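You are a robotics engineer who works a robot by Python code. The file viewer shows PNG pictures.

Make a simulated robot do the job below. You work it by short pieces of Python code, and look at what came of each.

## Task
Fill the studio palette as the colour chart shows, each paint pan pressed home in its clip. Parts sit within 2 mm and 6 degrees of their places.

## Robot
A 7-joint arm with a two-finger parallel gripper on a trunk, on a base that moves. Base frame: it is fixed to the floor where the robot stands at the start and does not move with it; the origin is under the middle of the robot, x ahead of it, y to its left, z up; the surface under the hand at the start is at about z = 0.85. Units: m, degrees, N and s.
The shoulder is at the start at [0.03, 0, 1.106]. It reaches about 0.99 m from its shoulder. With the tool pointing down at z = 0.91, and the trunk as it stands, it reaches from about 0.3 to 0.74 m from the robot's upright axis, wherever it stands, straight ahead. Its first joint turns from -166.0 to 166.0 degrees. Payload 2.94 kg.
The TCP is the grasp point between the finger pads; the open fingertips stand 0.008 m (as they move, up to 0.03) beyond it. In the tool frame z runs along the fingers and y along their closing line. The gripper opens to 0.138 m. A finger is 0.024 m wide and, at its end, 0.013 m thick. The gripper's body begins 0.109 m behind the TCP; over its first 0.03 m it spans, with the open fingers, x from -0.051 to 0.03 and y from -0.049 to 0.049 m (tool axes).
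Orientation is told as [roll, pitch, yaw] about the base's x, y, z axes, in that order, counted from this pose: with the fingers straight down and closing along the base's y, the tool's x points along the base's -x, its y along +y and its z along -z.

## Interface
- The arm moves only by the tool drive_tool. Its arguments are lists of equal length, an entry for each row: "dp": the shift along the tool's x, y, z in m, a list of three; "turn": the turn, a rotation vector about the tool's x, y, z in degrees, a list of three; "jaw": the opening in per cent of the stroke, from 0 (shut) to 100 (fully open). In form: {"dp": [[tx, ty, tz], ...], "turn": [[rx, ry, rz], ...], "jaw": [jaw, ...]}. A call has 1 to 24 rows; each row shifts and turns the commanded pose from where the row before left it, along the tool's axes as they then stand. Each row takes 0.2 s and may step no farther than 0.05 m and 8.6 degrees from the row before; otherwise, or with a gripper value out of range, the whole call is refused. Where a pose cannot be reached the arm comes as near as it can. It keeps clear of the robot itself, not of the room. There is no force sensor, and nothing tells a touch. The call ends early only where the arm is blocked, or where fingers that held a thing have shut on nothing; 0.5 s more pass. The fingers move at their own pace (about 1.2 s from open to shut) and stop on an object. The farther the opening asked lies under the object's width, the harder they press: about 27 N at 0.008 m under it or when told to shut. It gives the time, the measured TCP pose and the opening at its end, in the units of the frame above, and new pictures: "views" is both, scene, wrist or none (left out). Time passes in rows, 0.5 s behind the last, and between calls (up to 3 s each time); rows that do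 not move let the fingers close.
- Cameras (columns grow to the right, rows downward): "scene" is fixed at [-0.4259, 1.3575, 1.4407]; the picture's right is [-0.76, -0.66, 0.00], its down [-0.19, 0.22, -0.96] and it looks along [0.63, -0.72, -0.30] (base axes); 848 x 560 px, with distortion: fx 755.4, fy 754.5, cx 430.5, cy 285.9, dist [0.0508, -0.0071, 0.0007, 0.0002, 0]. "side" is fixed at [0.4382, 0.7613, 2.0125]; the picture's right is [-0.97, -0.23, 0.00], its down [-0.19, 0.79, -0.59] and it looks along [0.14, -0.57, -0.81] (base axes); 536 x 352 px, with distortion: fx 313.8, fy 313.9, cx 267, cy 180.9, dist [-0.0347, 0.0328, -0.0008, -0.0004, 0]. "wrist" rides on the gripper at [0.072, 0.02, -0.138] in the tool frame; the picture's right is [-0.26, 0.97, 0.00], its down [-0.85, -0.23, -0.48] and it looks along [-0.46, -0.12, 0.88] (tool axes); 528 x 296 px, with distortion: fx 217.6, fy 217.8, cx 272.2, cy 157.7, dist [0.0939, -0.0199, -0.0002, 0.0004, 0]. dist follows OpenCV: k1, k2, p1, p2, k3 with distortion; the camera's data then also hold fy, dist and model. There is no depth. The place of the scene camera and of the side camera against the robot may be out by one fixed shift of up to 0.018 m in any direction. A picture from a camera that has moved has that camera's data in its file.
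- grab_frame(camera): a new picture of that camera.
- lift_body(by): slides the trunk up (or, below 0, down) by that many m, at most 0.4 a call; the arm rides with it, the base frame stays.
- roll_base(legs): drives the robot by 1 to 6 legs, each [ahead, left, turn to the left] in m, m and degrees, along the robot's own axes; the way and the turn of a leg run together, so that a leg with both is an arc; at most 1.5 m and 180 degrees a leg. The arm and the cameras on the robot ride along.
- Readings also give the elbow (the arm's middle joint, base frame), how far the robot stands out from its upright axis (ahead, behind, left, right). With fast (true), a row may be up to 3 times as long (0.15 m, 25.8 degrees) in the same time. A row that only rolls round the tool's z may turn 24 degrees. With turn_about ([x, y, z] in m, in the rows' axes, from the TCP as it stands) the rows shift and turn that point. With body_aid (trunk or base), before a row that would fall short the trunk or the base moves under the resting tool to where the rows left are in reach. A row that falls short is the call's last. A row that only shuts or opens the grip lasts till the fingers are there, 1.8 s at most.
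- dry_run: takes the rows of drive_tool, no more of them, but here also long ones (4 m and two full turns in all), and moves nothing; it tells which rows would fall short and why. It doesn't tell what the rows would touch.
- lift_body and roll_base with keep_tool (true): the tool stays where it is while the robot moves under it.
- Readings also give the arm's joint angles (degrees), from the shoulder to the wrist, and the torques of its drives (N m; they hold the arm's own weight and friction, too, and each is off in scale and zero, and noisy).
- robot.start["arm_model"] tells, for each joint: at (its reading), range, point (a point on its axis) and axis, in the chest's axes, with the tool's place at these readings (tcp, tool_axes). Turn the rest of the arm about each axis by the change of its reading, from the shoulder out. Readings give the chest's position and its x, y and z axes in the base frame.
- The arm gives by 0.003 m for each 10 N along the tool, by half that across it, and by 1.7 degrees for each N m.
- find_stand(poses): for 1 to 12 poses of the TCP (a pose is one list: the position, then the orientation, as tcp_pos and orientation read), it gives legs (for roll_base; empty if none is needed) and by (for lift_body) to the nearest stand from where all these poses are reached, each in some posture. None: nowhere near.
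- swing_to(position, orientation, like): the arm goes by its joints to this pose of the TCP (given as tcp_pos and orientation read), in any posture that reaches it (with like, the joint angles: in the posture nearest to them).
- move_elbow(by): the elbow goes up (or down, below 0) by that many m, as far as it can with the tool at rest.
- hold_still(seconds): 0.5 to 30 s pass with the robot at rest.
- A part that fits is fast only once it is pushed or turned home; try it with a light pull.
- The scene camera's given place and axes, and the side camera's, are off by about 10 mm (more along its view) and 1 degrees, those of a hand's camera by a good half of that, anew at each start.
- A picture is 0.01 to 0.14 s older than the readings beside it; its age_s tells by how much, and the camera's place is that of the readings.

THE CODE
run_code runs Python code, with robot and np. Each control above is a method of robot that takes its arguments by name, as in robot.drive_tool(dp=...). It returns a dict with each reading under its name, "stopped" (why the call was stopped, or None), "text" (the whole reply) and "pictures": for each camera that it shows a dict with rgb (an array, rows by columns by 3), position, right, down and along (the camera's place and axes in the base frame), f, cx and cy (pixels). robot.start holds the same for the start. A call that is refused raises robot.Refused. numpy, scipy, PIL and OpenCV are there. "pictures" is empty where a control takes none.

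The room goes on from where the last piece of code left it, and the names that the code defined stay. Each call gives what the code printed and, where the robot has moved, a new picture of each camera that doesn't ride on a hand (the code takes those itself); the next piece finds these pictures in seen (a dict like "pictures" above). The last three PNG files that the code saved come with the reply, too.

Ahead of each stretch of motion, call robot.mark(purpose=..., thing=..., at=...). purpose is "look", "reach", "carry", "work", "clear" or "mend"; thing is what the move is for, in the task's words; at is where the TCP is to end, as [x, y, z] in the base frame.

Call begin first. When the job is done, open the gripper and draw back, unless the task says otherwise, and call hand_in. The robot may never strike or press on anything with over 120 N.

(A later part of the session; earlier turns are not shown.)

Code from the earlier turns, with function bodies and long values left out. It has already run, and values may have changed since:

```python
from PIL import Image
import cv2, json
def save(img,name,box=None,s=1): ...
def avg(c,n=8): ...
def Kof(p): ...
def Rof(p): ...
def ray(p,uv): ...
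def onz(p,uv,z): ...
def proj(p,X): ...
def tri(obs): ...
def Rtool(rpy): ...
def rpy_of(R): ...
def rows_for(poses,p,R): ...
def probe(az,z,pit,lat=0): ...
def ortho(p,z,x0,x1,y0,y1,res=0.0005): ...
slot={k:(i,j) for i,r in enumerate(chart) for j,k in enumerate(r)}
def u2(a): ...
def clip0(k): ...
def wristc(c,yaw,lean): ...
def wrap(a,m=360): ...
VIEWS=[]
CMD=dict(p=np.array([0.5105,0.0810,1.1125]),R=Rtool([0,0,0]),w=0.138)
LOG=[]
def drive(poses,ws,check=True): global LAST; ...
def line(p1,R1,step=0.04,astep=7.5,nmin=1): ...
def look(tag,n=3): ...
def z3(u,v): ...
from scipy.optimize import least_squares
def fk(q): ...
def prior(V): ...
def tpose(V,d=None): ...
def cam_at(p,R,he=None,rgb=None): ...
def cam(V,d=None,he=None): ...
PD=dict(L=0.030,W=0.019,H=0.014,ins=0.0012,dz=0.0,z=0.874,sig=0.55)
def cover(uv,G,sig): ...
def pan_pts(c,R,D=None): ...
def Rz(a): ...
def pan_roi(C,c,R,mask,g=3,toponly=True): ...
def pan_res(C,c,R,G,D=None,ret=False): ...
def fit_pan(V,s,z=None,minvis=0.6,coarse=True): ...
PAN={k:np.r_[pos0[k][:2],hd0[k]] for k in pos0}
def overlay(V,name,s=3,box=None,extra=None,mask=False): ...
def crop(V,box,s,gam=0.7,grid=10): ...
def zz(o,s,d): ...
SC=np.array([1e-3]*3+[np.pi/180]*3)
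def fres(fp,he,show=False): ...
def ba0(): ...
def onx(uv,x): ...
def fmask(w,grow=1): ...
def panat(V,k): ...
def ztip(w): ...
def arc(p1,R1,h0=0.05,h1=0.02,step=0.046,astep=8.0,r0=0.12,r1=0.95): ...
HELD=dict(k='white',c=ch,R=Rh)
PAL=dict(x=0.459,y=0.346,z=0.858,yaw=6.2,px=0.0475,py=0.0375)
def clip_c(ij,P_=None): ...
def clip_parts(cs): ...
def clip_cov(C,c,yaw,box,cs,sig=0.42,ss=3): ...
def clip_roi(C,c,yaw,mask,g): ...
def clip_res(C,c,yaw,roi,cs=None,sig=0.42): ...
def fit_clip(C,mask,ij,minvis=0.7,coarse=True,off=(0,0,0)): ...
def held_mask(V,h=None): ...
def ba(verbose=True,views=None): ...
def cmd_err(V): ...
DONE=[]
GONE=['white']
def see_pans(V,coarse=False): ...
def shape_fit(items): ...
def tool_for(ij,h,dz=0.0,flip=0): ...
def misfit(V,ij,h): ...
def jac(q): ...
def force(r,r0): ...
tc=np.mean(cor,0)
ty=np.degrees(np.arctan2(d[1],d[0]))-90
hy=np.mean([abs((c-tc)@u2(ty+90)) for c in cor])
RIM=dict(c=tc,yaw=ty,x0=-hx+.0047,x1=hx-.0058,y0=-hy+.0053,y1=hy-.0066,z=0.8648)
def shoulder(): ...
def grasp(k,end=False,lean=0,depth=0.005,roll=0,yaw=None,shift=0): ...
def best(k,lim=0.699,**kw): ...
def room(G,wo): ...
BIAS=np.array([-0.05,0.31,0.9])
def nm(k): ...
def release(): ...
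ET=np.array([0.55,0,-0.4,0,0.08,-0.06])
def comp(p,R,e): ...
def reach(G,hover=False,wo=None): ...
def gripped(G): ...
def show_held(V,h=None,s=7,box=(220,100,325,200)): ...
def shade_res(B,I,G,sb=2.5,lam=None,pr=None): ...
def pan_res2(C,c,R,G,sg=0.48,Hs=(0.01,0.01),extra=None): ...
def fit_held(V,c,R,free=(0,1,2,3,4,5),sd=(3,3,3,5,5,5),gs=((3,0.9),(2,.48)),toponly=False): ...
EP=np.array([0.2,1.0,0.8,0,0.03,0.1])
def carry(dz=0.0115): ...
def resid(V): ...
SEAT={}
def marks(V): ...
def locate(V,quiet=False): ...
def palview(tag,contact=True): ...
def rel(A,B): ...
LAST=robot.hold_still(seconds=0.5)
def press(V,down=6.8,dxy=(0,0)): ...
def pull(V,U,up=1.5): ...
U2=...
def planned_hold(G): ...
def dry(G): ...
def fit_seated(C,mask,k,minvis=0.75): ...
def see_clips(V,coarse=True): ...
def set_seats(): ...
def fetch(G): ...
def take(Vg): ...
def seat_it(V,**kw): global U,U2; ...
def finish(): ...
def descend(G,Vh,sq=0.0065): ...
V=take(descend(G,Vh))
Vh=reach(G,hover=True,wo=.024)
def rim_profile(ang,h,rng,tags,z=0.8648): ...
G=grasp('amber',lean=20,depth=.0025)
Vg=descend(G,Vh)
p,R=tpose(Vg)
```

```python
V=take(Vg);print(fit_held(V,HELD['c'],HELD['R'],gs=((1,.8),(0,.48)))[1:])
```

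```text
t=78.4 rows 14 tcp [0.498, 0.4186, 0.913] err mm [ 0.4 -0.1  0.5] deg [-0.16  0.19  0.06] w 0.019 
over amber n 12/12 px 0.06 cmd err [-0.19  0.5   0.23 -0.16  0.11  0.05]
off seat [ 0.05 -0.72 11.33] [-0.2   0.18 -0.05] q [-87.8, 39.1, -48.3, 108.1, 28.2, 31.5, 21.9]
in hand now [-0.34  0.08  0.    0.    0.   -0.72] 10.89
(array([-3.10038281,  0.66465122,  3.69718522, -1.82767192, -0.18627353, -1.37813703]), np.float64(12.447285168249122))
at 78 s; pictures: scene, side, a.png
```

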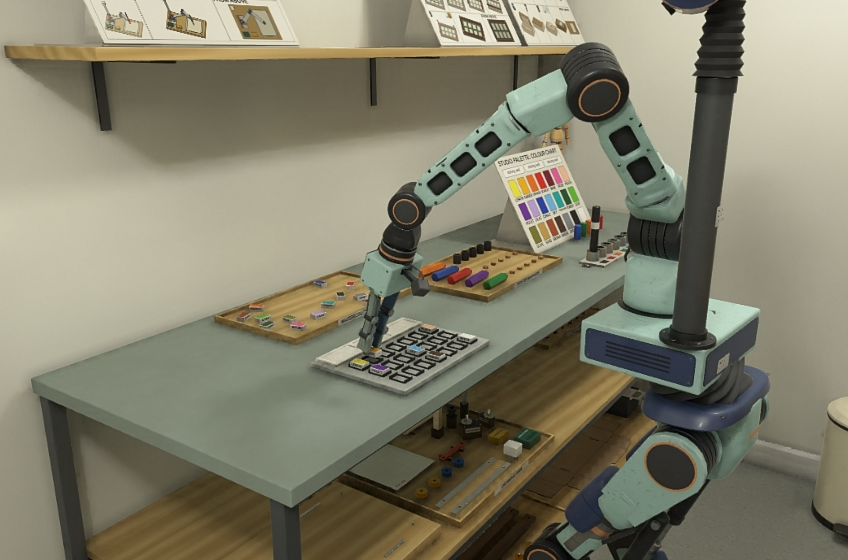

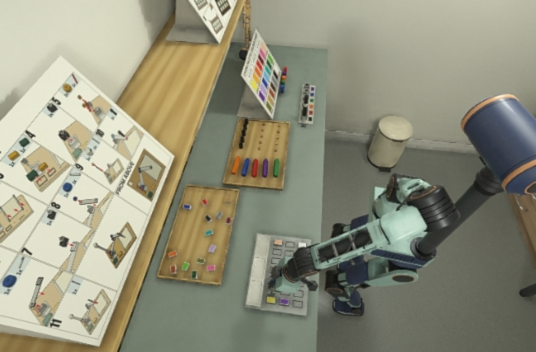

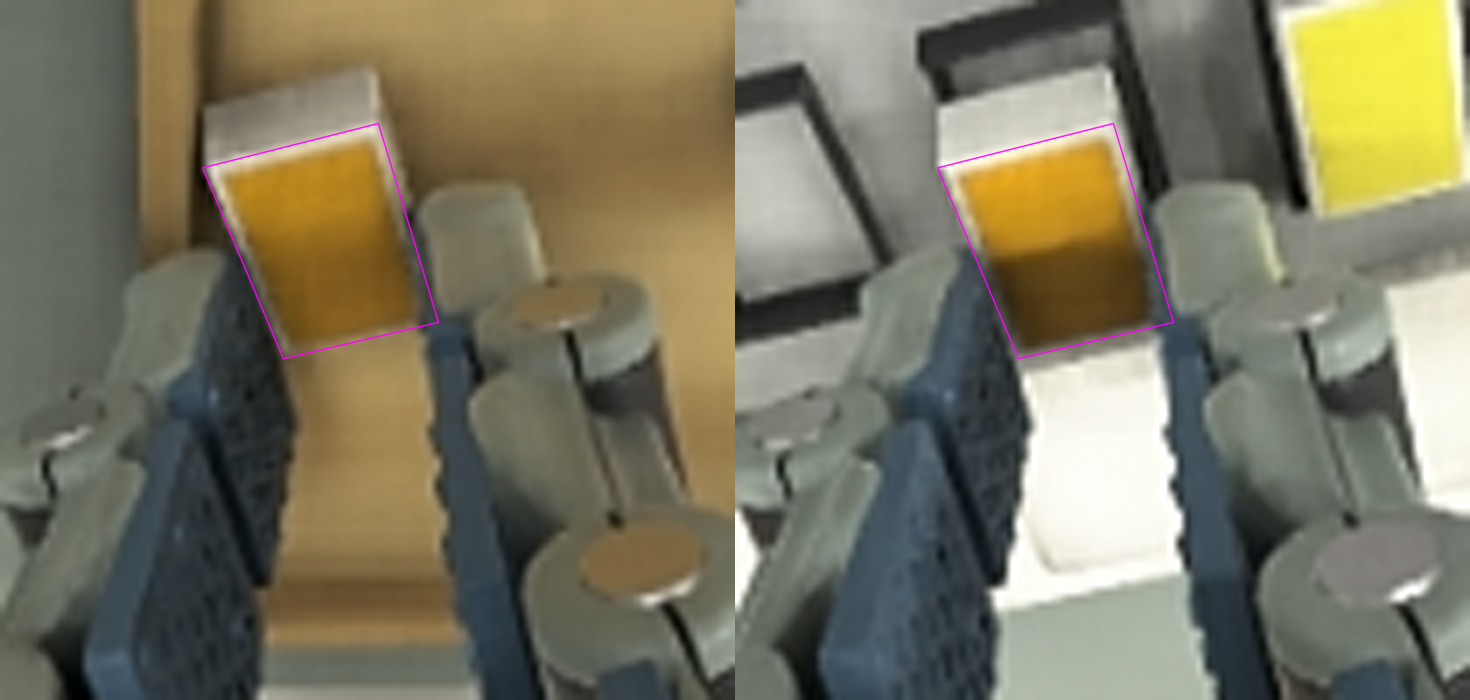

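```python
YH=-0.00025;HELD['c'][1]=YH
ok=seat_it(V)
```

```text
t=79.5 rows 5 tcp [0.4975, 0.4199, 0.9014] err mm [-1.1  0.5  6.6] deg [0.03 0.11 0.13] w 0.019 
press amber n 13/13 px 0.07 cmd err [-1.2   0.29  6.79  0.05  0.09  0.15]
   off seat [0.08 0.01 0.16] [0.01 0.14 0.05] torques [-0.52, -6.94, -2.07, -3.37, 0.14, -0.17, 0.07]
   force [-0.3 -0.1 10.6]
t=80.2 rows 3 tcp [0.4975, 0.42, 0.9014] err mm [ 0.2  0.7 -1.4] deg [-0.16  0.19  0.16] w 0.019 
pull amber n 13/13 px 0.07 cmd err [ 0.07  0.49 -1.19 -0.11  0.12  0.13]
   off seat [0.07 0.   0.16] [-0.15  0.18  0.03] torques [-1.85, -11.36, -3.95, -7.82, 0.04, -0.6, 0.11]
   moved under pull [-0.01 -0.    0.   -0.16  0.03 -0.01] force [ 0.4 -2.3 -0.3] HOLDS
at 80 s; pictures: scene, side, a.png
```

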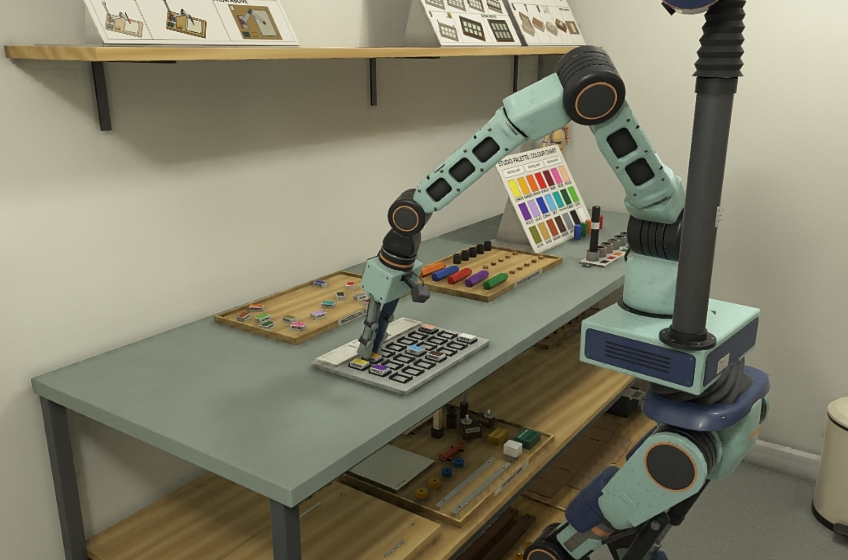

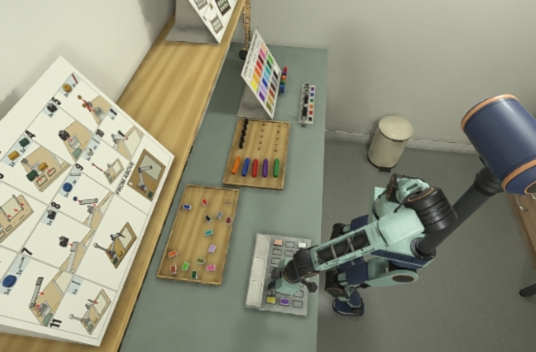

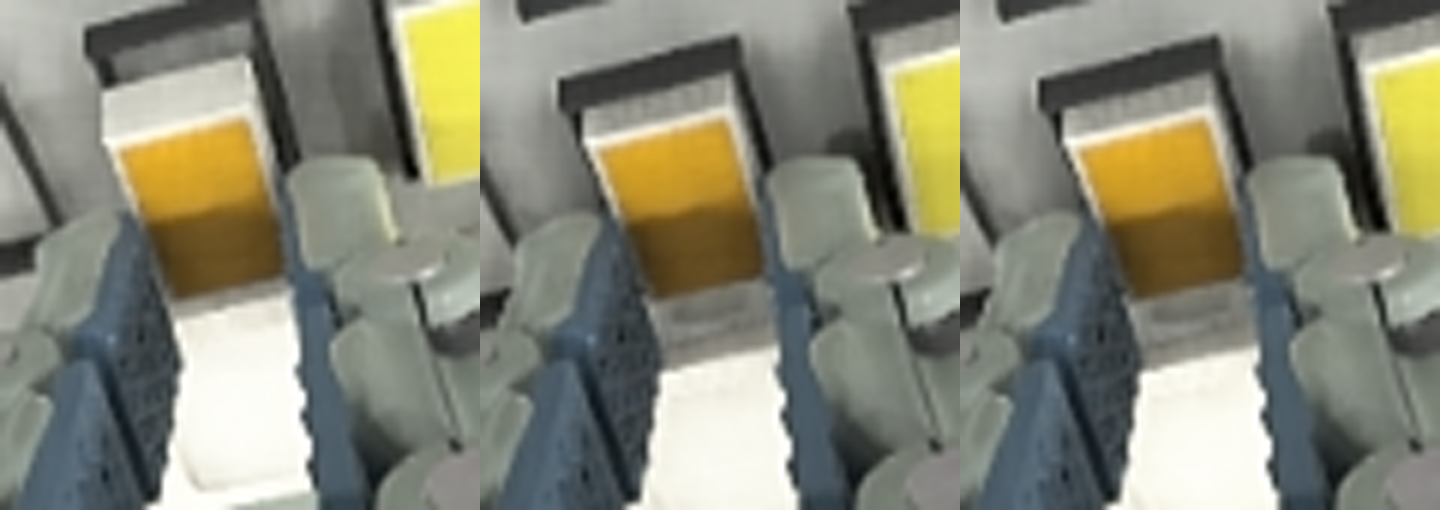

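```python
def guard(V):
    m=misfit(V,slot[HELD['k']],HELD)[0]-BIAS
    assert np.abs(m[:2]).max()<3 and 7<m[2]<13.5 and len(marks(V)[0])>=4 and abs(LAST['width']-HELD['w'])<0.001
def cycle(G):
    global V,ok
    V=fetch(G);Image.open('a.png').save('b.png');guard(V);ok=seat_it(V)
finish();cycle(best('cobalt',lim=.701,depth=.0053))
```

```text
t=81.4 rows 3 tcp [0.4967, 0.4188, 0.9206] err mm [-0.6 -0.5 -0.2] deg [0.03 0.11 0.23] w 0.0243 
amber seated off by [-0.01 -0.1 ] | free cmd err [-0.15  0.99 -0.92] pulled [ 0.07  0.49 -1.19]
cobalt yaw 0.9 lean 27 rim 23.5 pan 45.8 red
t=86.0 rows 17 tcp [0.9245, 0.1656, 0.8936] err mm [ 1.2  1.7 -0.6] deg [0.05 0.12 0.03] w 0.0194 
grip cobalt n 1/1 px 0.00 cmd err [-0.05  0.26 -0.39  0.03  0.11  0.08]
pan before closing, tool frame [ 7.47  0.34 25.67]
lean 26.81 held [ 7.55 -0.24 25.63] fit shift [-0.08 -0.24  0.    0.    0.    0.4 ] rms 9.6
[-18.2, 74.8, -35.3, 31.3, 34.9, 52.7, -0.6]
t=89.3 rows 14 tcp [0.4511, 0.3769, 0.9087] err mm [ 0.3  0.3 -0.1] deg [-0.11 -0.26 -0.26] w 0.0194 
over cobalt n 17/17 px 0.07 cmd err [ 0.14  1.51  0.12 -0.01 -0.26 -0.19]
off seat [ 0.67  0.29 11.24] [-0.08 -0.2  -0.29] q [-103.4, 35.7, -57.3, 125.0, 30.1, 17.6, 23.5]
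in hand now [-0.15 -0.16  0.    0.    0.   -0.16] 9.21
t=90.3 rows 5 tcp [0.4509, 0.3773, 0.8978] err mm [-0.6  0.9  6.3] deg [ 0.26 -0.42 -0.18] w 0.0194 
press cobalt n 15/15 px 0.09 cmd err [-0.86  1.29  5.82  0.31 -0.31 -0.21]
   off seat [ 0.39  0.03 -0.41] [ 0.23 -0.28 -0.31] torques [0.03, -5.92, -1.93, -2.26, 0.0, 0.05, 0.06]
   force [ 0.6  0.7 10.2]
t=91.0 rows 3 tcp [0.4509, 0.3773, 0.8978] err mm [ 0.8  1.  -0.7] deg [ 0.26 -0.42 -0.18] w 0.0194 
pull cobalt n 15/15 px 0.08 cmd err [ 0.5   1.42 -1.23  0.25 -0.35 -0.2 ]
   off seat [ 0.37  0.01 -0.41] [ 0.17 -0.32 -0.3 ] torques [-0.57, -8.08, -3.74, -3.59, -0.24, -0.12, -0.06]
   moved under pull [-0.01 -0.01  0.   -0.06 -0.05  0.01] force [3.3 2.1 0.4] HOLDS
at 91 s; pictures: scene, side, b.png, a.png
```

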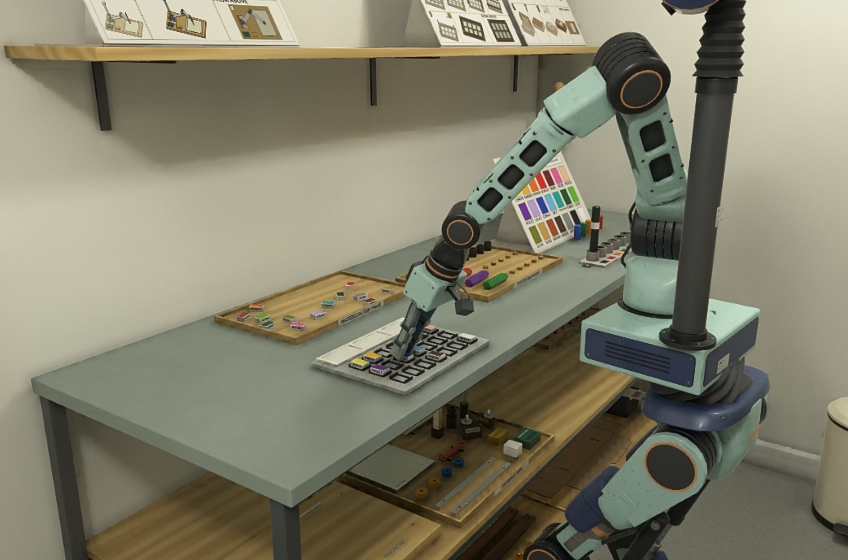

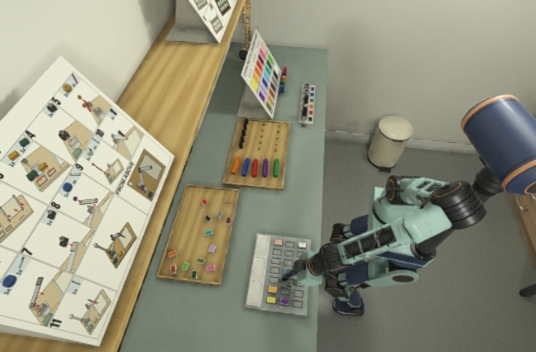

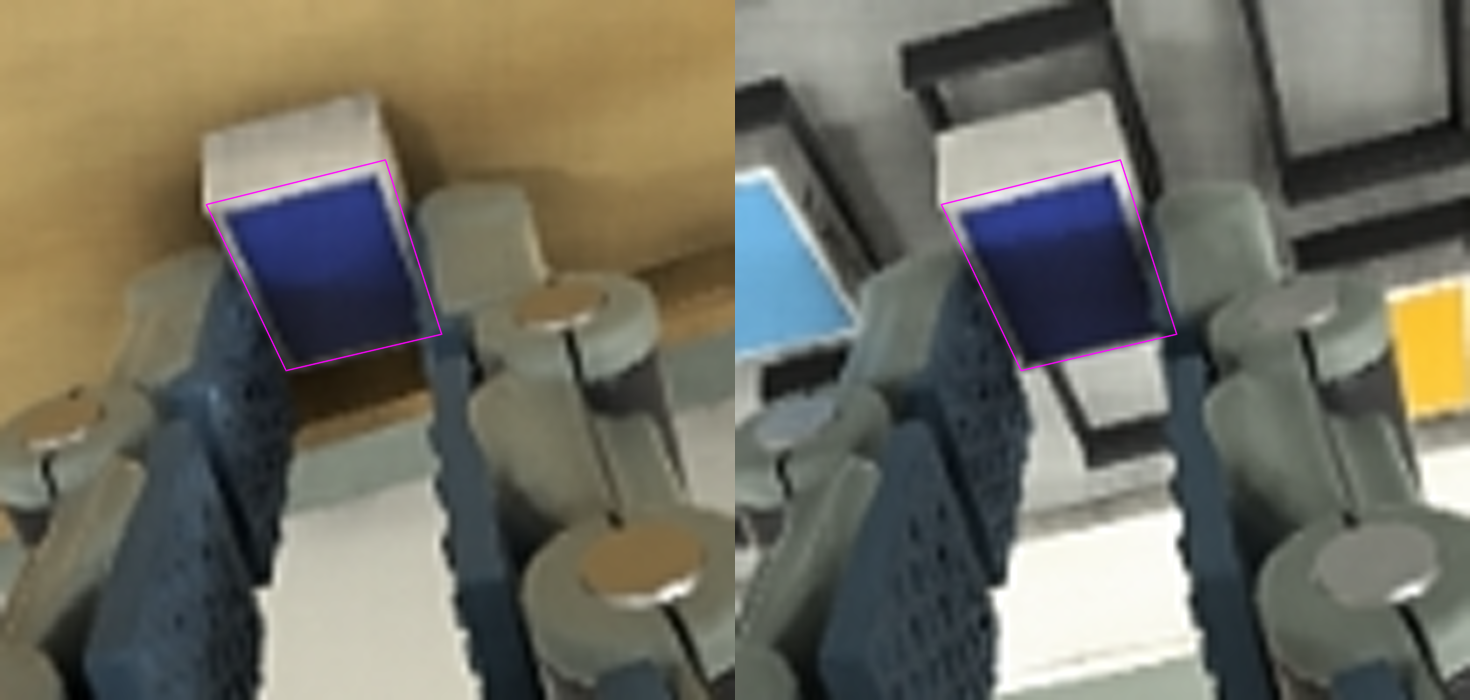

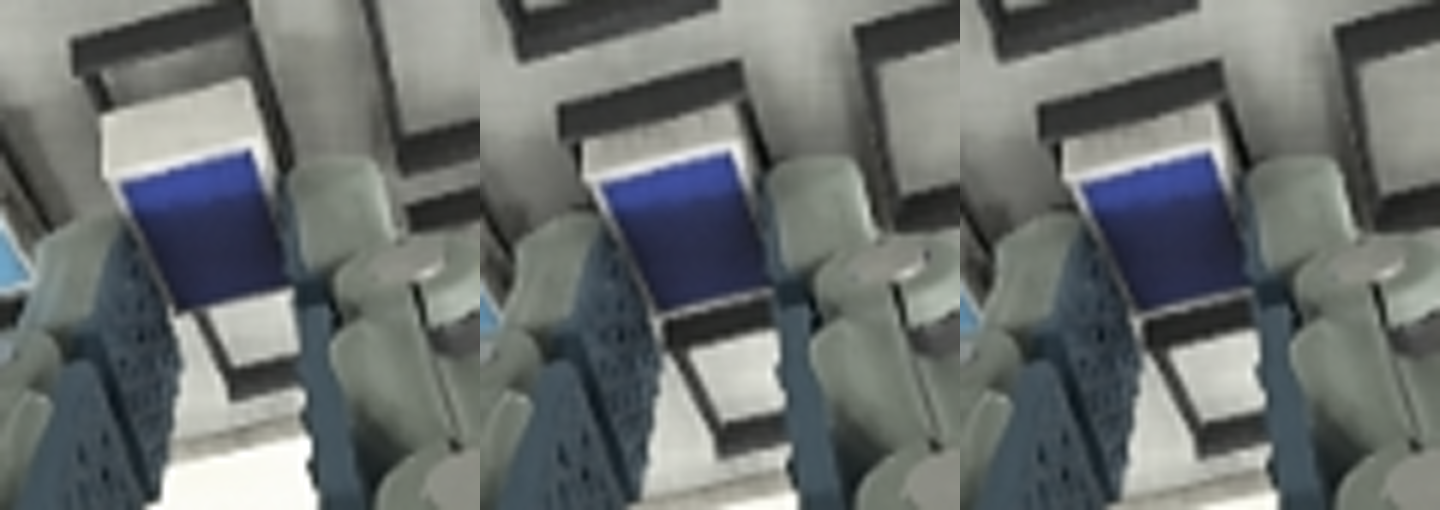

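```python
SPRING={}
def letgo():
    h=HELD;k=h['k'];p,R=CMD['p'].copy(),CMD['R']
    robot.mark(purpose='clear',thing=nm(k),at=p.round(4).tolist())
    drive([(p,R)],[h['w']+0.005])
    Va=look('open '+k);Va['mask']=held_mask(Va);see_clips(Va);locate(Va,True);d=rel(U2,Va);SPRING[k]=d[2]
    f=fit_seated(cam(Va),fmask(Va['width']),k,0.5)
    print(k,'hand sprang',d[:3],'pan off centre',(Rz(PAL['yaw']).T@(f['c']-SEAT[k])*1e3).round(2)[:2] if f else None)
    return d[2]
def finish():
    s=letgo();assert s>0.4,'pull not proven'
    DONE.append(HELD['k']);HELD.clear()
def reach(G,hover=False,wo=None):
    p,R=comp(G['p'],G['R'],ET);wo=wo or G['w']+0.010
    robot.mark(purpose='reach',thing=nm(G['k']),at=G['p'].round(4).tolist())
    p0=CMD['p'].copy();CMD['p']=p0+[0,0,.012];pre=[(CMD['p'].copy(),CMD['R'])];w0=CMD['w']
    ps=pre+arc(p+[0,0,G['depth']+0.007 if hover else 0.012],R,0.045,0.035);CMD['p']=p0
    if hover:
        drive(ps,[w0]*3+[wo]*(len(ps)-3));V=look('hover '+G['k']);see_pans(V);locate(V);return V
    ps+=[(p+[0,0,.004],R),(p,R),(p,R)]
    drive(ps,[w0]*3+[wo]*(len(ps)-4)+[G['w']-0.0065]);return gripped(G)
finish()
ba(False,views=[X for X in VIEWS if not X.get('contact') and X['tag'].split()[0] not in('after','open')]);set_seats();print({k:PAN[k].round(4) for k in PAN if k not in GONE})
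cycle(best('orange',lim=.701,depth=.0055))
```

```text
t=91.7 rows 1 tcp [0.4494, 0.3773, 0.8972] err mm [-0.7  1.  -1.3] deg [-0.23  0.03 -0.2 ] w 0.0244 
cobalt hand sprang [-0.65 -0.63  0.48] pan off centre [-0.05  0.06]
he,z,pal [ -1.16   1.62   8.78  -0.2   -0.09   0.59 868.57 458.51 340.99 861.75   5.78  46.94  37.01] 
 sd [0.18 0.11 0.3  0.02 0.03 0.02 0.29 0.25 0.16 0.3  0.03 0.04 0.03] fp [11.74  0.65  7.9  29.49]
{'sand': array([ 0.768 ,  0.0925, 11.4507]), 'red': array([  0.8628,   0.1245, -47.536 ]), 'grey': array([ 0.7814,  0.17  , 79.0298]), 'wine': array([ 0.736 ,  0.1859, 97.7148]), 'black': array([  0.8216,   0.1966, -35.5908]), 'turquoise': array([ 0.7968,  0.2578, 31.9865]), 'lilac': array([ 0.7618,  0.3193, 84.7025]), 'orange': array([ 0.9036,  0.3774, 37.6438]), 'olive': array([0.787 , 0.3769, 1.2797]), 'leaf': array([ 0.8364,  0.4118, 88.5552]), 'rose': array([ 0.7402,  0.3945, 25.4715]), 'sienna': array([  0.8751,   0.4319, -63.9996]), 'forest': array([  0.7923,   0.434 , -73.2961])}
orange yaw 37.6 lean 36 rim 13.5 pan 17.5 sienna
t=96.5 rows 17 tcp [0.8962, 0.3719, 0.8931] err mm [-0.8  0.3 -1.2] deg [-0.01 -0.    0.16] w 0.0192 
grip orange n 3/3 px 0.17 cmd err [ 0.15  0.77 -0.35 -0.02  0.21  0.14]
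pan before closing, tool frame [ 8.19  0.01 25.34]
lean 35.72 held [ 8.08 -0.33 25.42] fit shift [ 0.14 -0.33  0.    0.    0.   -1.24] rms 8.8
[-22.3, 72.9, -12.2, 34.2, 32.0, 41.6, -33.6]
t=99.3 rows 12 tcp [0.4933, 0.3815, 0.9086] err mm [-0.4  0.6 -0.6] deg [ 0.08 -0.33  0.22] w 0.0192 
over orange n 13/13 px 0.05 cmd err [ 0.01  0.9   0.03 -0.05 -0.22  0.17]
off seat [ 0.46 -0.28 11.16] [-0.12 -0.16  0.07] q [-102.7, 41.3, -58.0, 124.7, 41.8, 8.7, 13.5]
in hand now [-0.01 -0.12  0.    0.    0.   -0.68] 11.57
t=100.4 rows 5 tcp [0.4929, 0.3813, 0.8964] err mm [-1.9  0.1  4. ] deg [ 0.17 -0.42  0.28] w 0.0192 
press orange n 13/13 px 0.08 cmd err [-0.91  0.53  5.18  0.12 -0.22  0.2 ]
   off seat [ 0.67 -0.2  -0.5 ] [ 0.05 -0.18  0.1 ] torques [-0.08, -7.33, -2.86, -2.22, 0.0, 0.11, 0.01]
   force [2.8 2.6 4.5]
t=101.1 rows 3 tcp [0.493, 0.3814, 0.8964] err mm [-0.3  0.4 -2.4] deg [ 0.06 -0.13  0.22] w 0.0192 
pull orange n 13/13 px 0.09 cmd err [ 0.66  0.86 -1.19  0.02 -0.05  0.21]
   off seat [ 0.69 -0.2  -0.5 ] [-0.03 -0.    0.11] torques [-0.21, -8.94, -5.72, -5.83, -0.13, -1.41, 0.04]
   moved under pull [ 0.02  0.01 -0.01 -0.1   0.18  0.01] force [-0.6  0.2 -1.6] HOLDS
at 101 s; pictures: scene, side, b.png, a.png
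```

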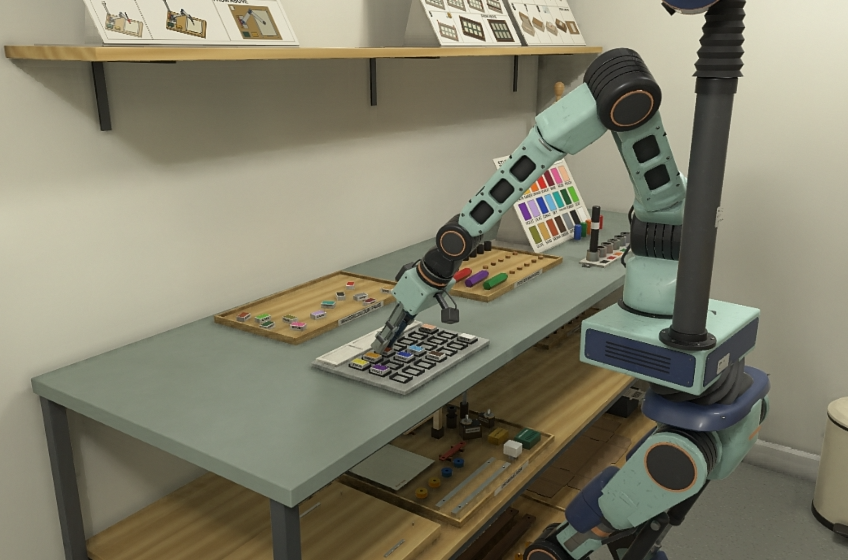

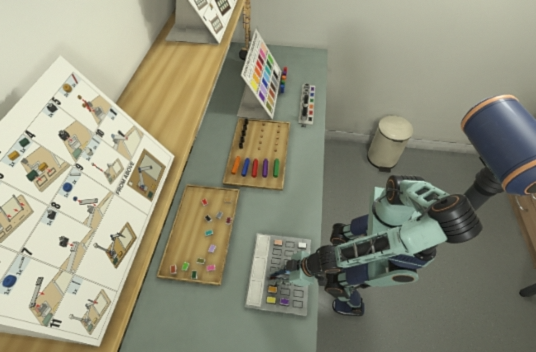

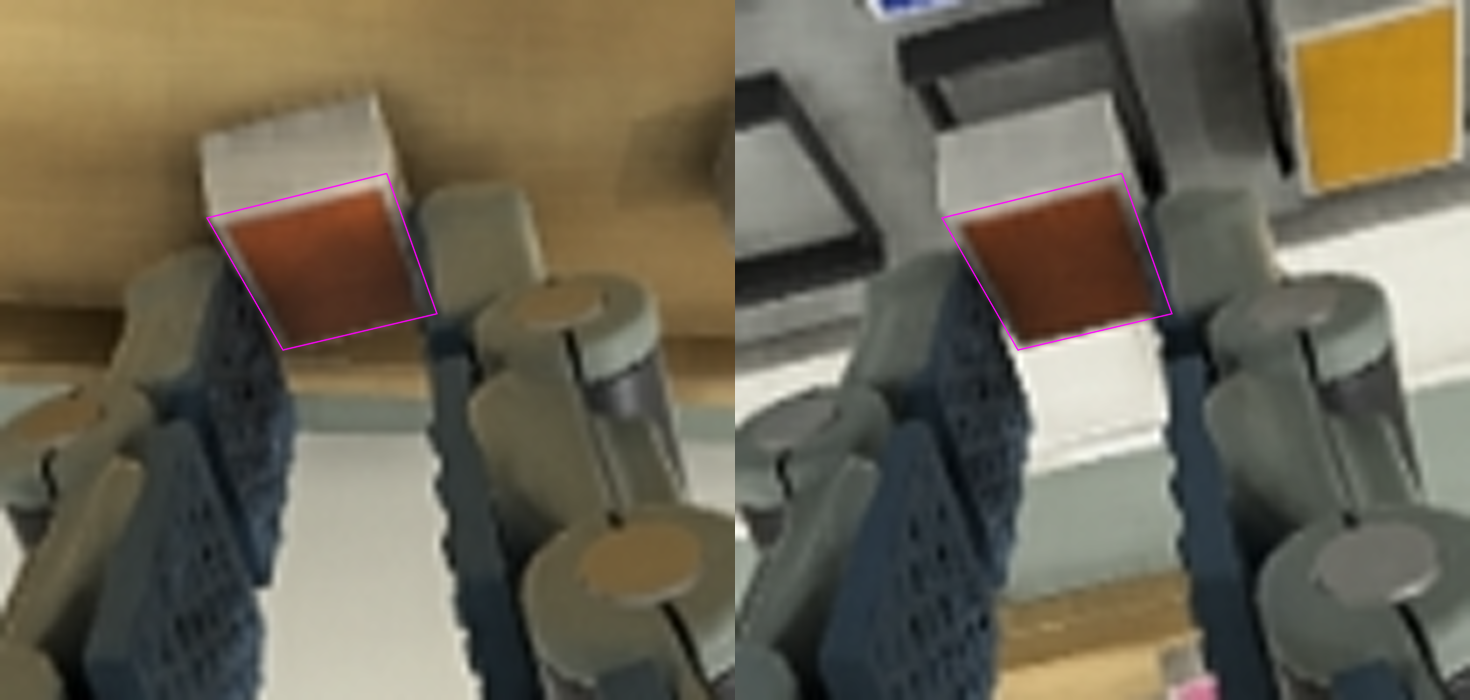

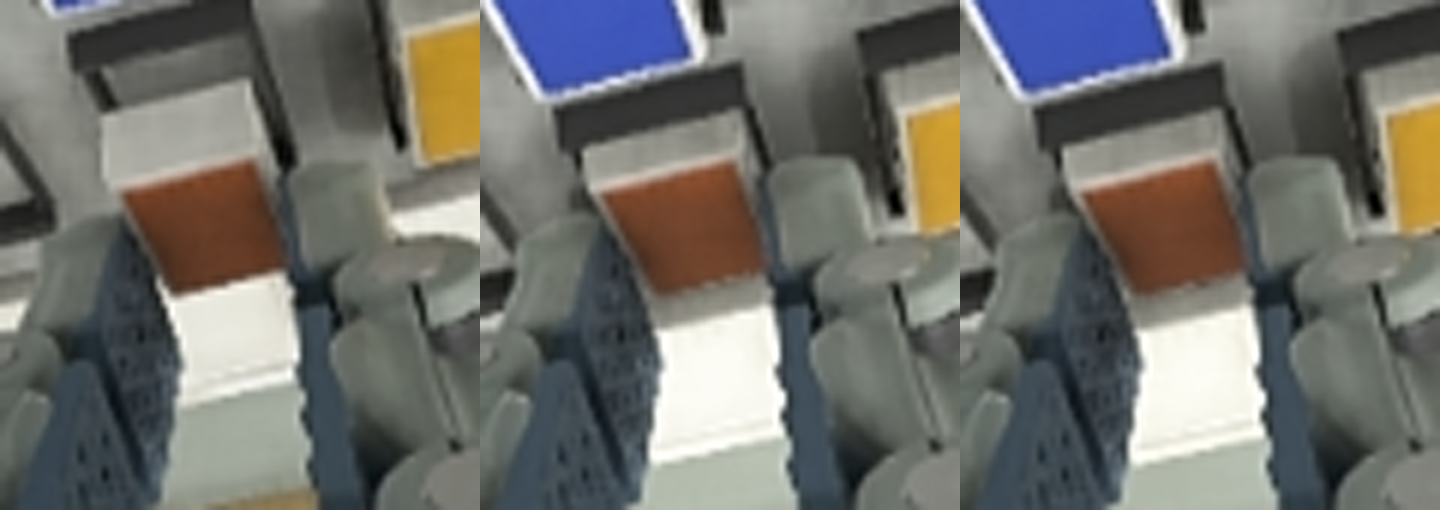

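```python
RIM['z']=PD['z']-0.0025;RIM['c']=tc+[-0.0009,-0.0005,0]
finish()
ET[:]=[0,0.5,-0.4,0.05,0,0.05];EP[:]=[-0.1,0.9,-0.1,0,-0.08,0.05]
G=best('sienna',lim=.701,depth=.0035,end=True);print(G['lean'],G['yaw'],room(G,.036),room(G,.030),dry(G))
def report(Vh): print(LAST['joint angles'],{k:((panat(Vh,k)-PAN[k])*[1e3,1e3,1]).round(1) for k in Vh['pan']})
Vh=reach(G,hover=True,wo=.036);report(Vh)
rim_profile(90,hy,(-0.075,-0.055),['hover sienna','grip orange'],z=RIM['z'])
overlay(Vh,'w.png',extra=[pan_pts(np.r_[PAN[k][:2],PD['z']],Rz(PAN[k][2]))[:4] for k in PAN if k not in GONE]+[np.r_[RIM['c'][:2],RIM['z']]+np.array([[RIM[a],RIM[b],0]])*[0,1,0]@Rz(ty).T+np.linspace(-.03,.11,8)[:,None]*u2(ty) for a,b in (('x0','y1'),)]);
```

```text
t=101.7 rows 1 tcp [0.4929, 0.3809, 0.8982] err mm [-0.4 -0.1 -0.6] deg [ 0.06 -0.13  0.22] w 0.0245 
orange hand sprang [ 0.39 -0.01  1.33] pan off centre [-0.21  0.03]
34 26.00035237111794 rim 0.1 pan 26.1 leaf rim 3.0 pan 25.0 leaf every row is in reach | wrist 0.356
t=104.6 rows 12 tcp [0.8685, 0.4276, 0.9055] err mm [ 0.1 -0.5 -1.7] deg [ 0.17 -0.05  0.01] w 0.0365 
hover sienna n 2/2 px 0.16 cmd err [ 2.33  1.68 -3.07  0.12  0.03 -0.14]
[-35.6, 72.9, -30.8, 35.4, 37.0, 42.9, -11.7] {'leaf': array([-0. , -0.1,  0.2]), 'sienna': array([ 0.1,  0.2, -0.2])}
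grip orange slope 1.60 edges [-16.   -7.5  -2.4]
hover sienna slope 0.56 edges [-24.4 -23.4 -22.7 -21.8 -19.1 -13.6 -12.4 -11.2  -7.8  -2.7]
at 105 s; pictures: scene, side, b.png, w.png
```

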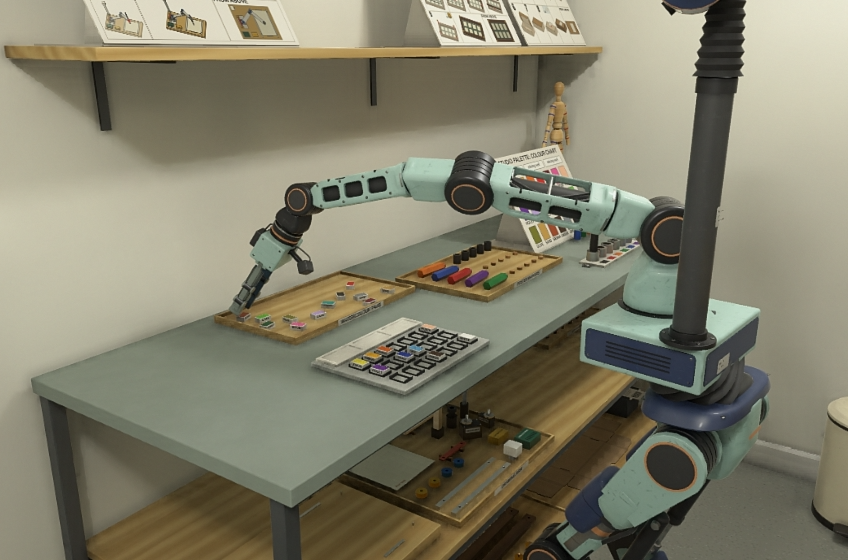

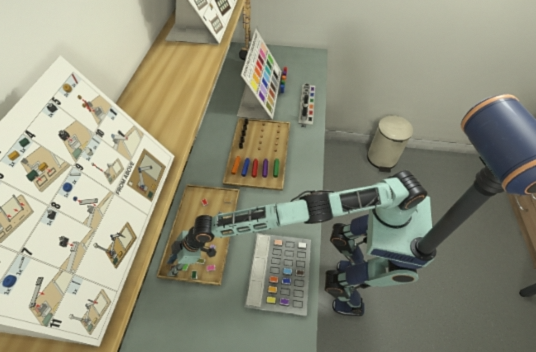

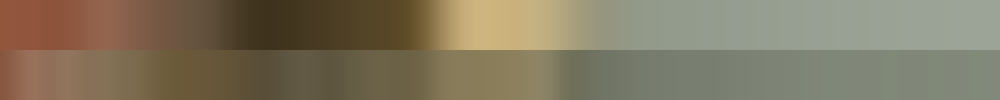

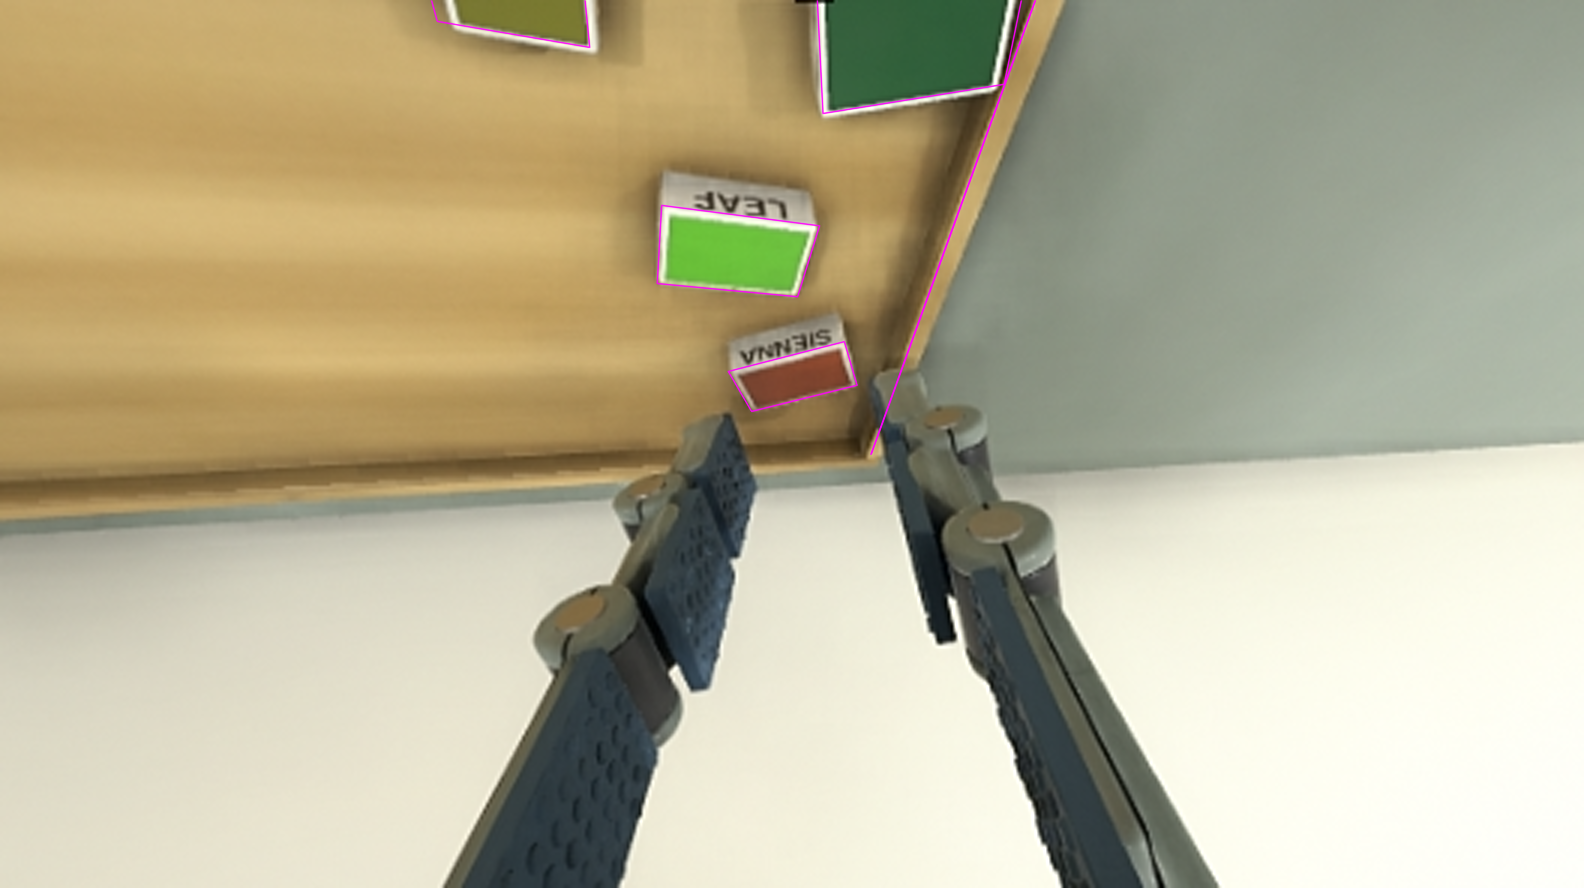

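```python
from scipy.optimize._numdiff import approx_derivative
def joint_tray(tags,ks,wgt=1/60):
    Vs=[X for X in VIEWS if X['tag'] in tags];it=[]
    for iv,X in enumerate(Vs):
        C=cam(X)
        for ik,k in enumerate(ks):
            c=np.r_[PAN[k][:2],PD['z']];v=C['position']-c
            if v[2]/np.linalg.norm(v)<0.4 or X['tag']=='grip '+k: continue
            G_,vis=pan_roi(C,c,Rz(PAN[k][2]),X['mask'],2)
            if vis>0.25 and len(G_)>150: it.append((iv,ik,G_))
    fx=[[(np.r_[PAN[k][:2],PD['z']],f['uv'][0]) for k,f in X['pan'].items() if k not in ks] for X in Vs]
    nv=len(Vs);P0=np.array([PAN[k] for k in ks])
    def parts(a):
        ds=a[:6*nv].reshape(-1,6);Pp=P0+a[6*nv:].reshape(-1,3)*[1e-3,1e-3,1];Cs=[cam(X,d*SC) for X,d in zip(Vs,ds)]
        r=[np.r_[d/[.5,.5,.5,.08,.08,.08],((proj(C,[x for x,u in f])-[u for x,u in f])/0.1).ravel() if f else []] for C,d,f in zip(Cs,ds,fx)]
        for iv,ik,G_ in it:
            e=pan_res2(Cs[iv],np.r_[Pp[ik,:2],PD['z']],Rz(Pp[ik,2]),G_);r.append(e/(1+(e/15)**2)**.25*wgt)
        return r
    a0=np.r_[np.concatenate([X['d']/SC for X in Vs]),np.zeros(3*len(ks))];pr=parts(a0);S=np.zeros((sum(map(len,pr)),len(a0)),bool);n=0
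    for j,x in enumerate(pr):
        iv=j if j<nv else it[j-nv][0];S[n:n+len(x),6*iv:6*iv+6]=1
        if j>=nv: ik=it[j-nv][1];S[n:n+len(x),6*nv+3*ik:6*nv+3*ik+3]=1
        n+=len(x)
    f=lambda a:np.concatenate(parts(a));gr=np.r_[np.tile(np.arange(6),nv),np.tile(6+np.arange(3),len(ks))]
    o=least_squares(f,a0,jac=lambda a:approx_derivative(f,a,method='2-point',abs_step=1e-3,sparsity=(S,gr)).toarray(),loss='soft_l1',f_scale=2,max_nfev=20,ftol=1e-5)
    for X,d in zip(Vs,o.x[:6*nv].reshape(-1,6)): X['d']=d*SC;print(X['tag'],cmd_err(X).round(2),[ks[ik] for iv,ik,_ in it if Vs[iv] is X])
    for k,d in zip(ks,o.x[6*nv:].reshape(-1,3)): PAN[k]=PAN[k]+d*[1e-3,1e-3,1];print(k,d.round(2),PAN[k].round(4))
tg=['in1','hover white','grip white','grip peach','grip violet','grip orange','hover sienna']
joint_tray(tg,['leaf','sienna','olive','forest','rose','lilac']);joint_tray(tg,['leaf','sienna','olive','forest','rose','lilac'])
def show_tray(Vh): overlay(Vh,'w.png',extra=[pan_pts(np.r_[PAN[k][:2],PD['z']],Rz(PAN[k][2]))[:4] for k in PAN if k not in GONE])
show_tray(Vh);rim_profile(90,hy,(-0.075,-0.055),['hover sienna','grip orange'],z=RIM['z'])
```

```text
in1 [-0.03  0.51 -0.55  0.15 -0.05 -0.12] ['leaf', 'olive', 'forest', 'rose']
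hover white [ 0.58 -0.51 -0.14 -0.04  0.14 -0.1 ] ['forest', 'rose']
grip white [ 0.26  0.21 -0.58 -0.06  0.07 -0.06] ['forest', 'rose']
grip peach [-0.02  0.74  0.47  0.21 -0.01  0.04] ['leaf', 'olive', 'lilac']
grip violet [ 0.51  1.2   0.07  0.12 -0.11  0.02] ['sienna']
grip orange [ 0.27  0.76  0.03  0.04 -0.01  0.1 ] ['leaf', 'sienna', 'forest']
hover sienna [ 0.14  1.46 -0.51  0.14 -0.03  0.05] ['leaf', 'sienna', 'forest']
leaf [0.19 0.1  0.34] [ 0.8366  0.4119 88.8938]
sienna [1.12 1.02 0.48] [  0.8763   0.4329 -63.5185]
olive [0.16 0.18 0.13] [0.7871 0.377  1.4107]
forest [ 0.24  0.26 -0.14] [  0.7925   0.4343 -73.4392]
rose [ 0.03  0.08 -0.06] [ 0.7402  0.3946 25.4156]
lilac [ 0.1  -0.03 -0.08] [ 0.7619  0.3193 84.6182]
in1 [-0.02  0.51 -0.55  0.15 -0.05 -0.12] ['leaf', 'olive', 'forest', 'rose']
hover white [ 0.58 -0.51 -0.13 -0.04  0.14 -0.1 ] ['forest', 'rose']
grip white [ 0.26  0.21 -0.58 -0.06  0.07 -0.06] ['forest', 'rose']
grip peach [-0.02  0.74  0.47  0.21 -0.01  0.04] ['leaf', 'olive', 'lilac']
grip violet [ 0.51  1.2   0.07  0.12 -0.1   0.02] ['sienna']
grip orange [ 0.27  0.75  0.05  0.04 -0.01  0.1 ] ['leaf', 'sienna', 'forest']
hover sienna [ 0.17  1.47 -0.53  0.14 -0.03  0.05] ['leaf', 'sienna', 'forest']
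leaf [ 0.01  0.01 -0.01] [ 0.8366  0.4119 88.8835]
sienna [0.02 0.01 0.04] [  0.8763   0.4329 -63.4822]
olive [0. 0. 0.] [0.7871 0.377  1.411 ]
forest [-0.    0.01 -0.03] [  0.7925   0.4343 -73.4726]
rose [-0.  0.  0.] [ 0.7402  0.3946 25.4165]
lilac [ 0.  0. -0.] [ 0.7619  0.3193 84.6181]
grip orange slope 1.61 edges [-15.4  -6.9  -1.7]
hover sienna slope 0.56 edges [-23.4 -22.4 -20.8 -18.  -12.4  -9.9  -6.4  -1.3]
at 105 s; pictures: w.png, b.png
```

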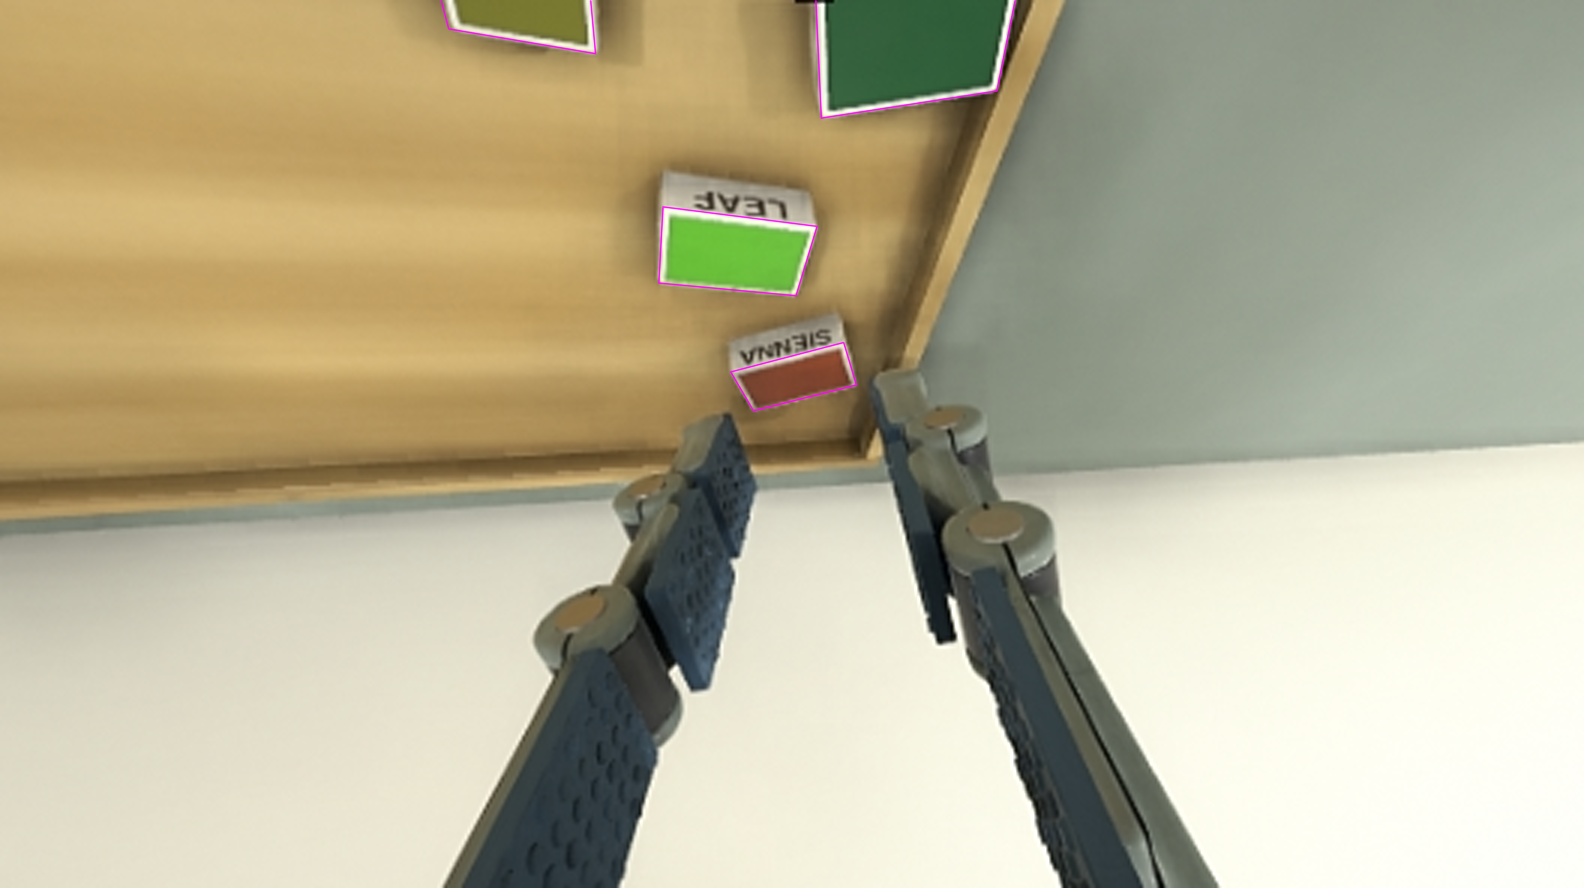

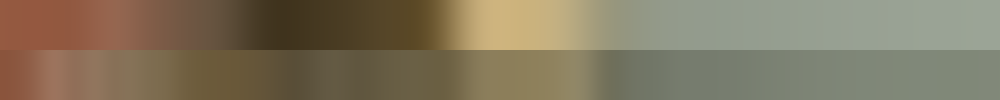

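```python
RIM['c']=tc+[-0.0006,0,0]
def locate_tray(V):
    V.setdefault('mask',fmask(V['width']));V['d']=np.zeros(6)
    for g,sg in ((4,1.2),(2,.48)):
        C=cam(V);it=[]
        for k in PAN:
            c=np.r_[PAN[k][:2],PD['z']];v=C['position']-c
            if k in GONE or v[2]/np.linalg.norm(v)<0.36: continue
            G_,vis=pan_roi(C,c,Rz(PAN[k][2]),V['mask'],g)
            if vis>0.15 and len(G_)>150: it.append((k,c,Rz(PAN[k][2]),G_))
        def f(d):
            C=cam(V,d*SC);r=[d/[.6,.6,.6,.09,.09,.09]]
            for k,c,R,G_ in it: e=pan_res2(C,c,R,G_,sg);r.append(e/(1+(e/15)**2)**.25/60)
            return np.concatenate(r)
        o=least_squares(f,V['d']/SC,jac=lambda a:approx_derivative(f,a,method='2-point',abs_step=1e-3),max_nfev=20,ftol=1e-5,x_scale=[1,1,1,.2,.2,.2]);V['d']=o.x*SC
    print(V['tag'],[x[0] for x in it],'cmd err',cmd_err(V).round(2))
def gripped(G):
    k=G['k']
    if k not in GONE: GONE.append(k)
    V=look('grip '+k);V['pan']={};locate_tray(V);p,R=tpose(V)
    c_=R.T@(np.r_[PAN[k][:2],PD['z']]-p);print('pan before closing, tool frame',(c_*1e3).round(2),'depth %.1f'%((PD['z']-(p+R@[.012,0,ztip(G['w'])])[2])*1e3))
    lean=np.degrees(np.arctan2(-R[2,0],-R[2,2]));R_=Rtool([0,-lean,0]).T@Rz(-90 if G['end'] else 0);c_[1]=0
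    (c,Rh),a,rms=fit_held(V,c_,R_,free=(0,1,5));print('lean %.2f'%lean,'held',(c*1e3).round(2),'fit shift',a.round(2),'rms %.1f'%rms)
    HELD.clear();HELD.update(k=k,c=c,R=Rh,c0=c_,R0=R_,w=G['w'],G=G,V=V,flip=G.get('flip',0),fit=a);return V
def take(Vg):
    h=HELD;save(show_held(Vg),'a.png');assert abs(LAST['width']-h['w'])<0.0015
    assert np.linalg.norm(h['c']-h['c0'])<0.0013 and abs(h['fit'][5])<2
    h['R']=h['R0']@Rz(h['fit'][5]*(0.7 if h['G']['end'] else 0.3));h['c']=(h['c']+h['c0'])/2;h['c'][1]=YH
    V=carry();save(np.hstack([show_held(Vg),show_held(V)]),'a.png');return V
G=grasp('sienna',end=True,lean=34,depth=.0032);G['p']=G['p']-G['R'][:,1]*0.0012;print(room(G,.0365),G['reach'])
V=take(descend(G,Vh))
```

```text
rim 0.6 pan 27.0 leaf 0.6984109591620494
t=106.2 rows 3 tcp [0.868, 0.4278, 0.8953] err mm [-2.   0.8 -1.8] deg [ 0.14 -0.03 -0.16] w 0.0299 
grip sienna ['olive', 'leaf', 'forest'] cmd err [-0.57  1.26 -0.78  0.19  0.03 -0.03]
pan before closing, tool frame [ 8.71  1.04 27.62] depth 3.5
lean 33.97 held [ 8.73 -0.32 27.6 ] fit shift [ 0.32 -0.02  0.    0.    0.    0.2 ] rms 18.2
t=109.3 rows 13 tcp [0.4086, 0.3653, 0.9103] err mm [-0.1  1.3 -0.8] deg [ 0.1   0.26 -0.07] w 0.0299 
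over sienna n 10/10 px 0.08 cmd err [-0.31  1.37 -0.07  0.16  0.29 -0.08]
off seat [-0.31  0.58 10.55] [ 0.19  0.35 -0.13] q [-8.6, 22.5, 21.2, 131.1, 60.4, 27.3, -122.6]
in hand now [-0.07 -0.22  0.    0.    0.    0.16] 13.6
at 109 s; pictures: scene, side, a.png
```

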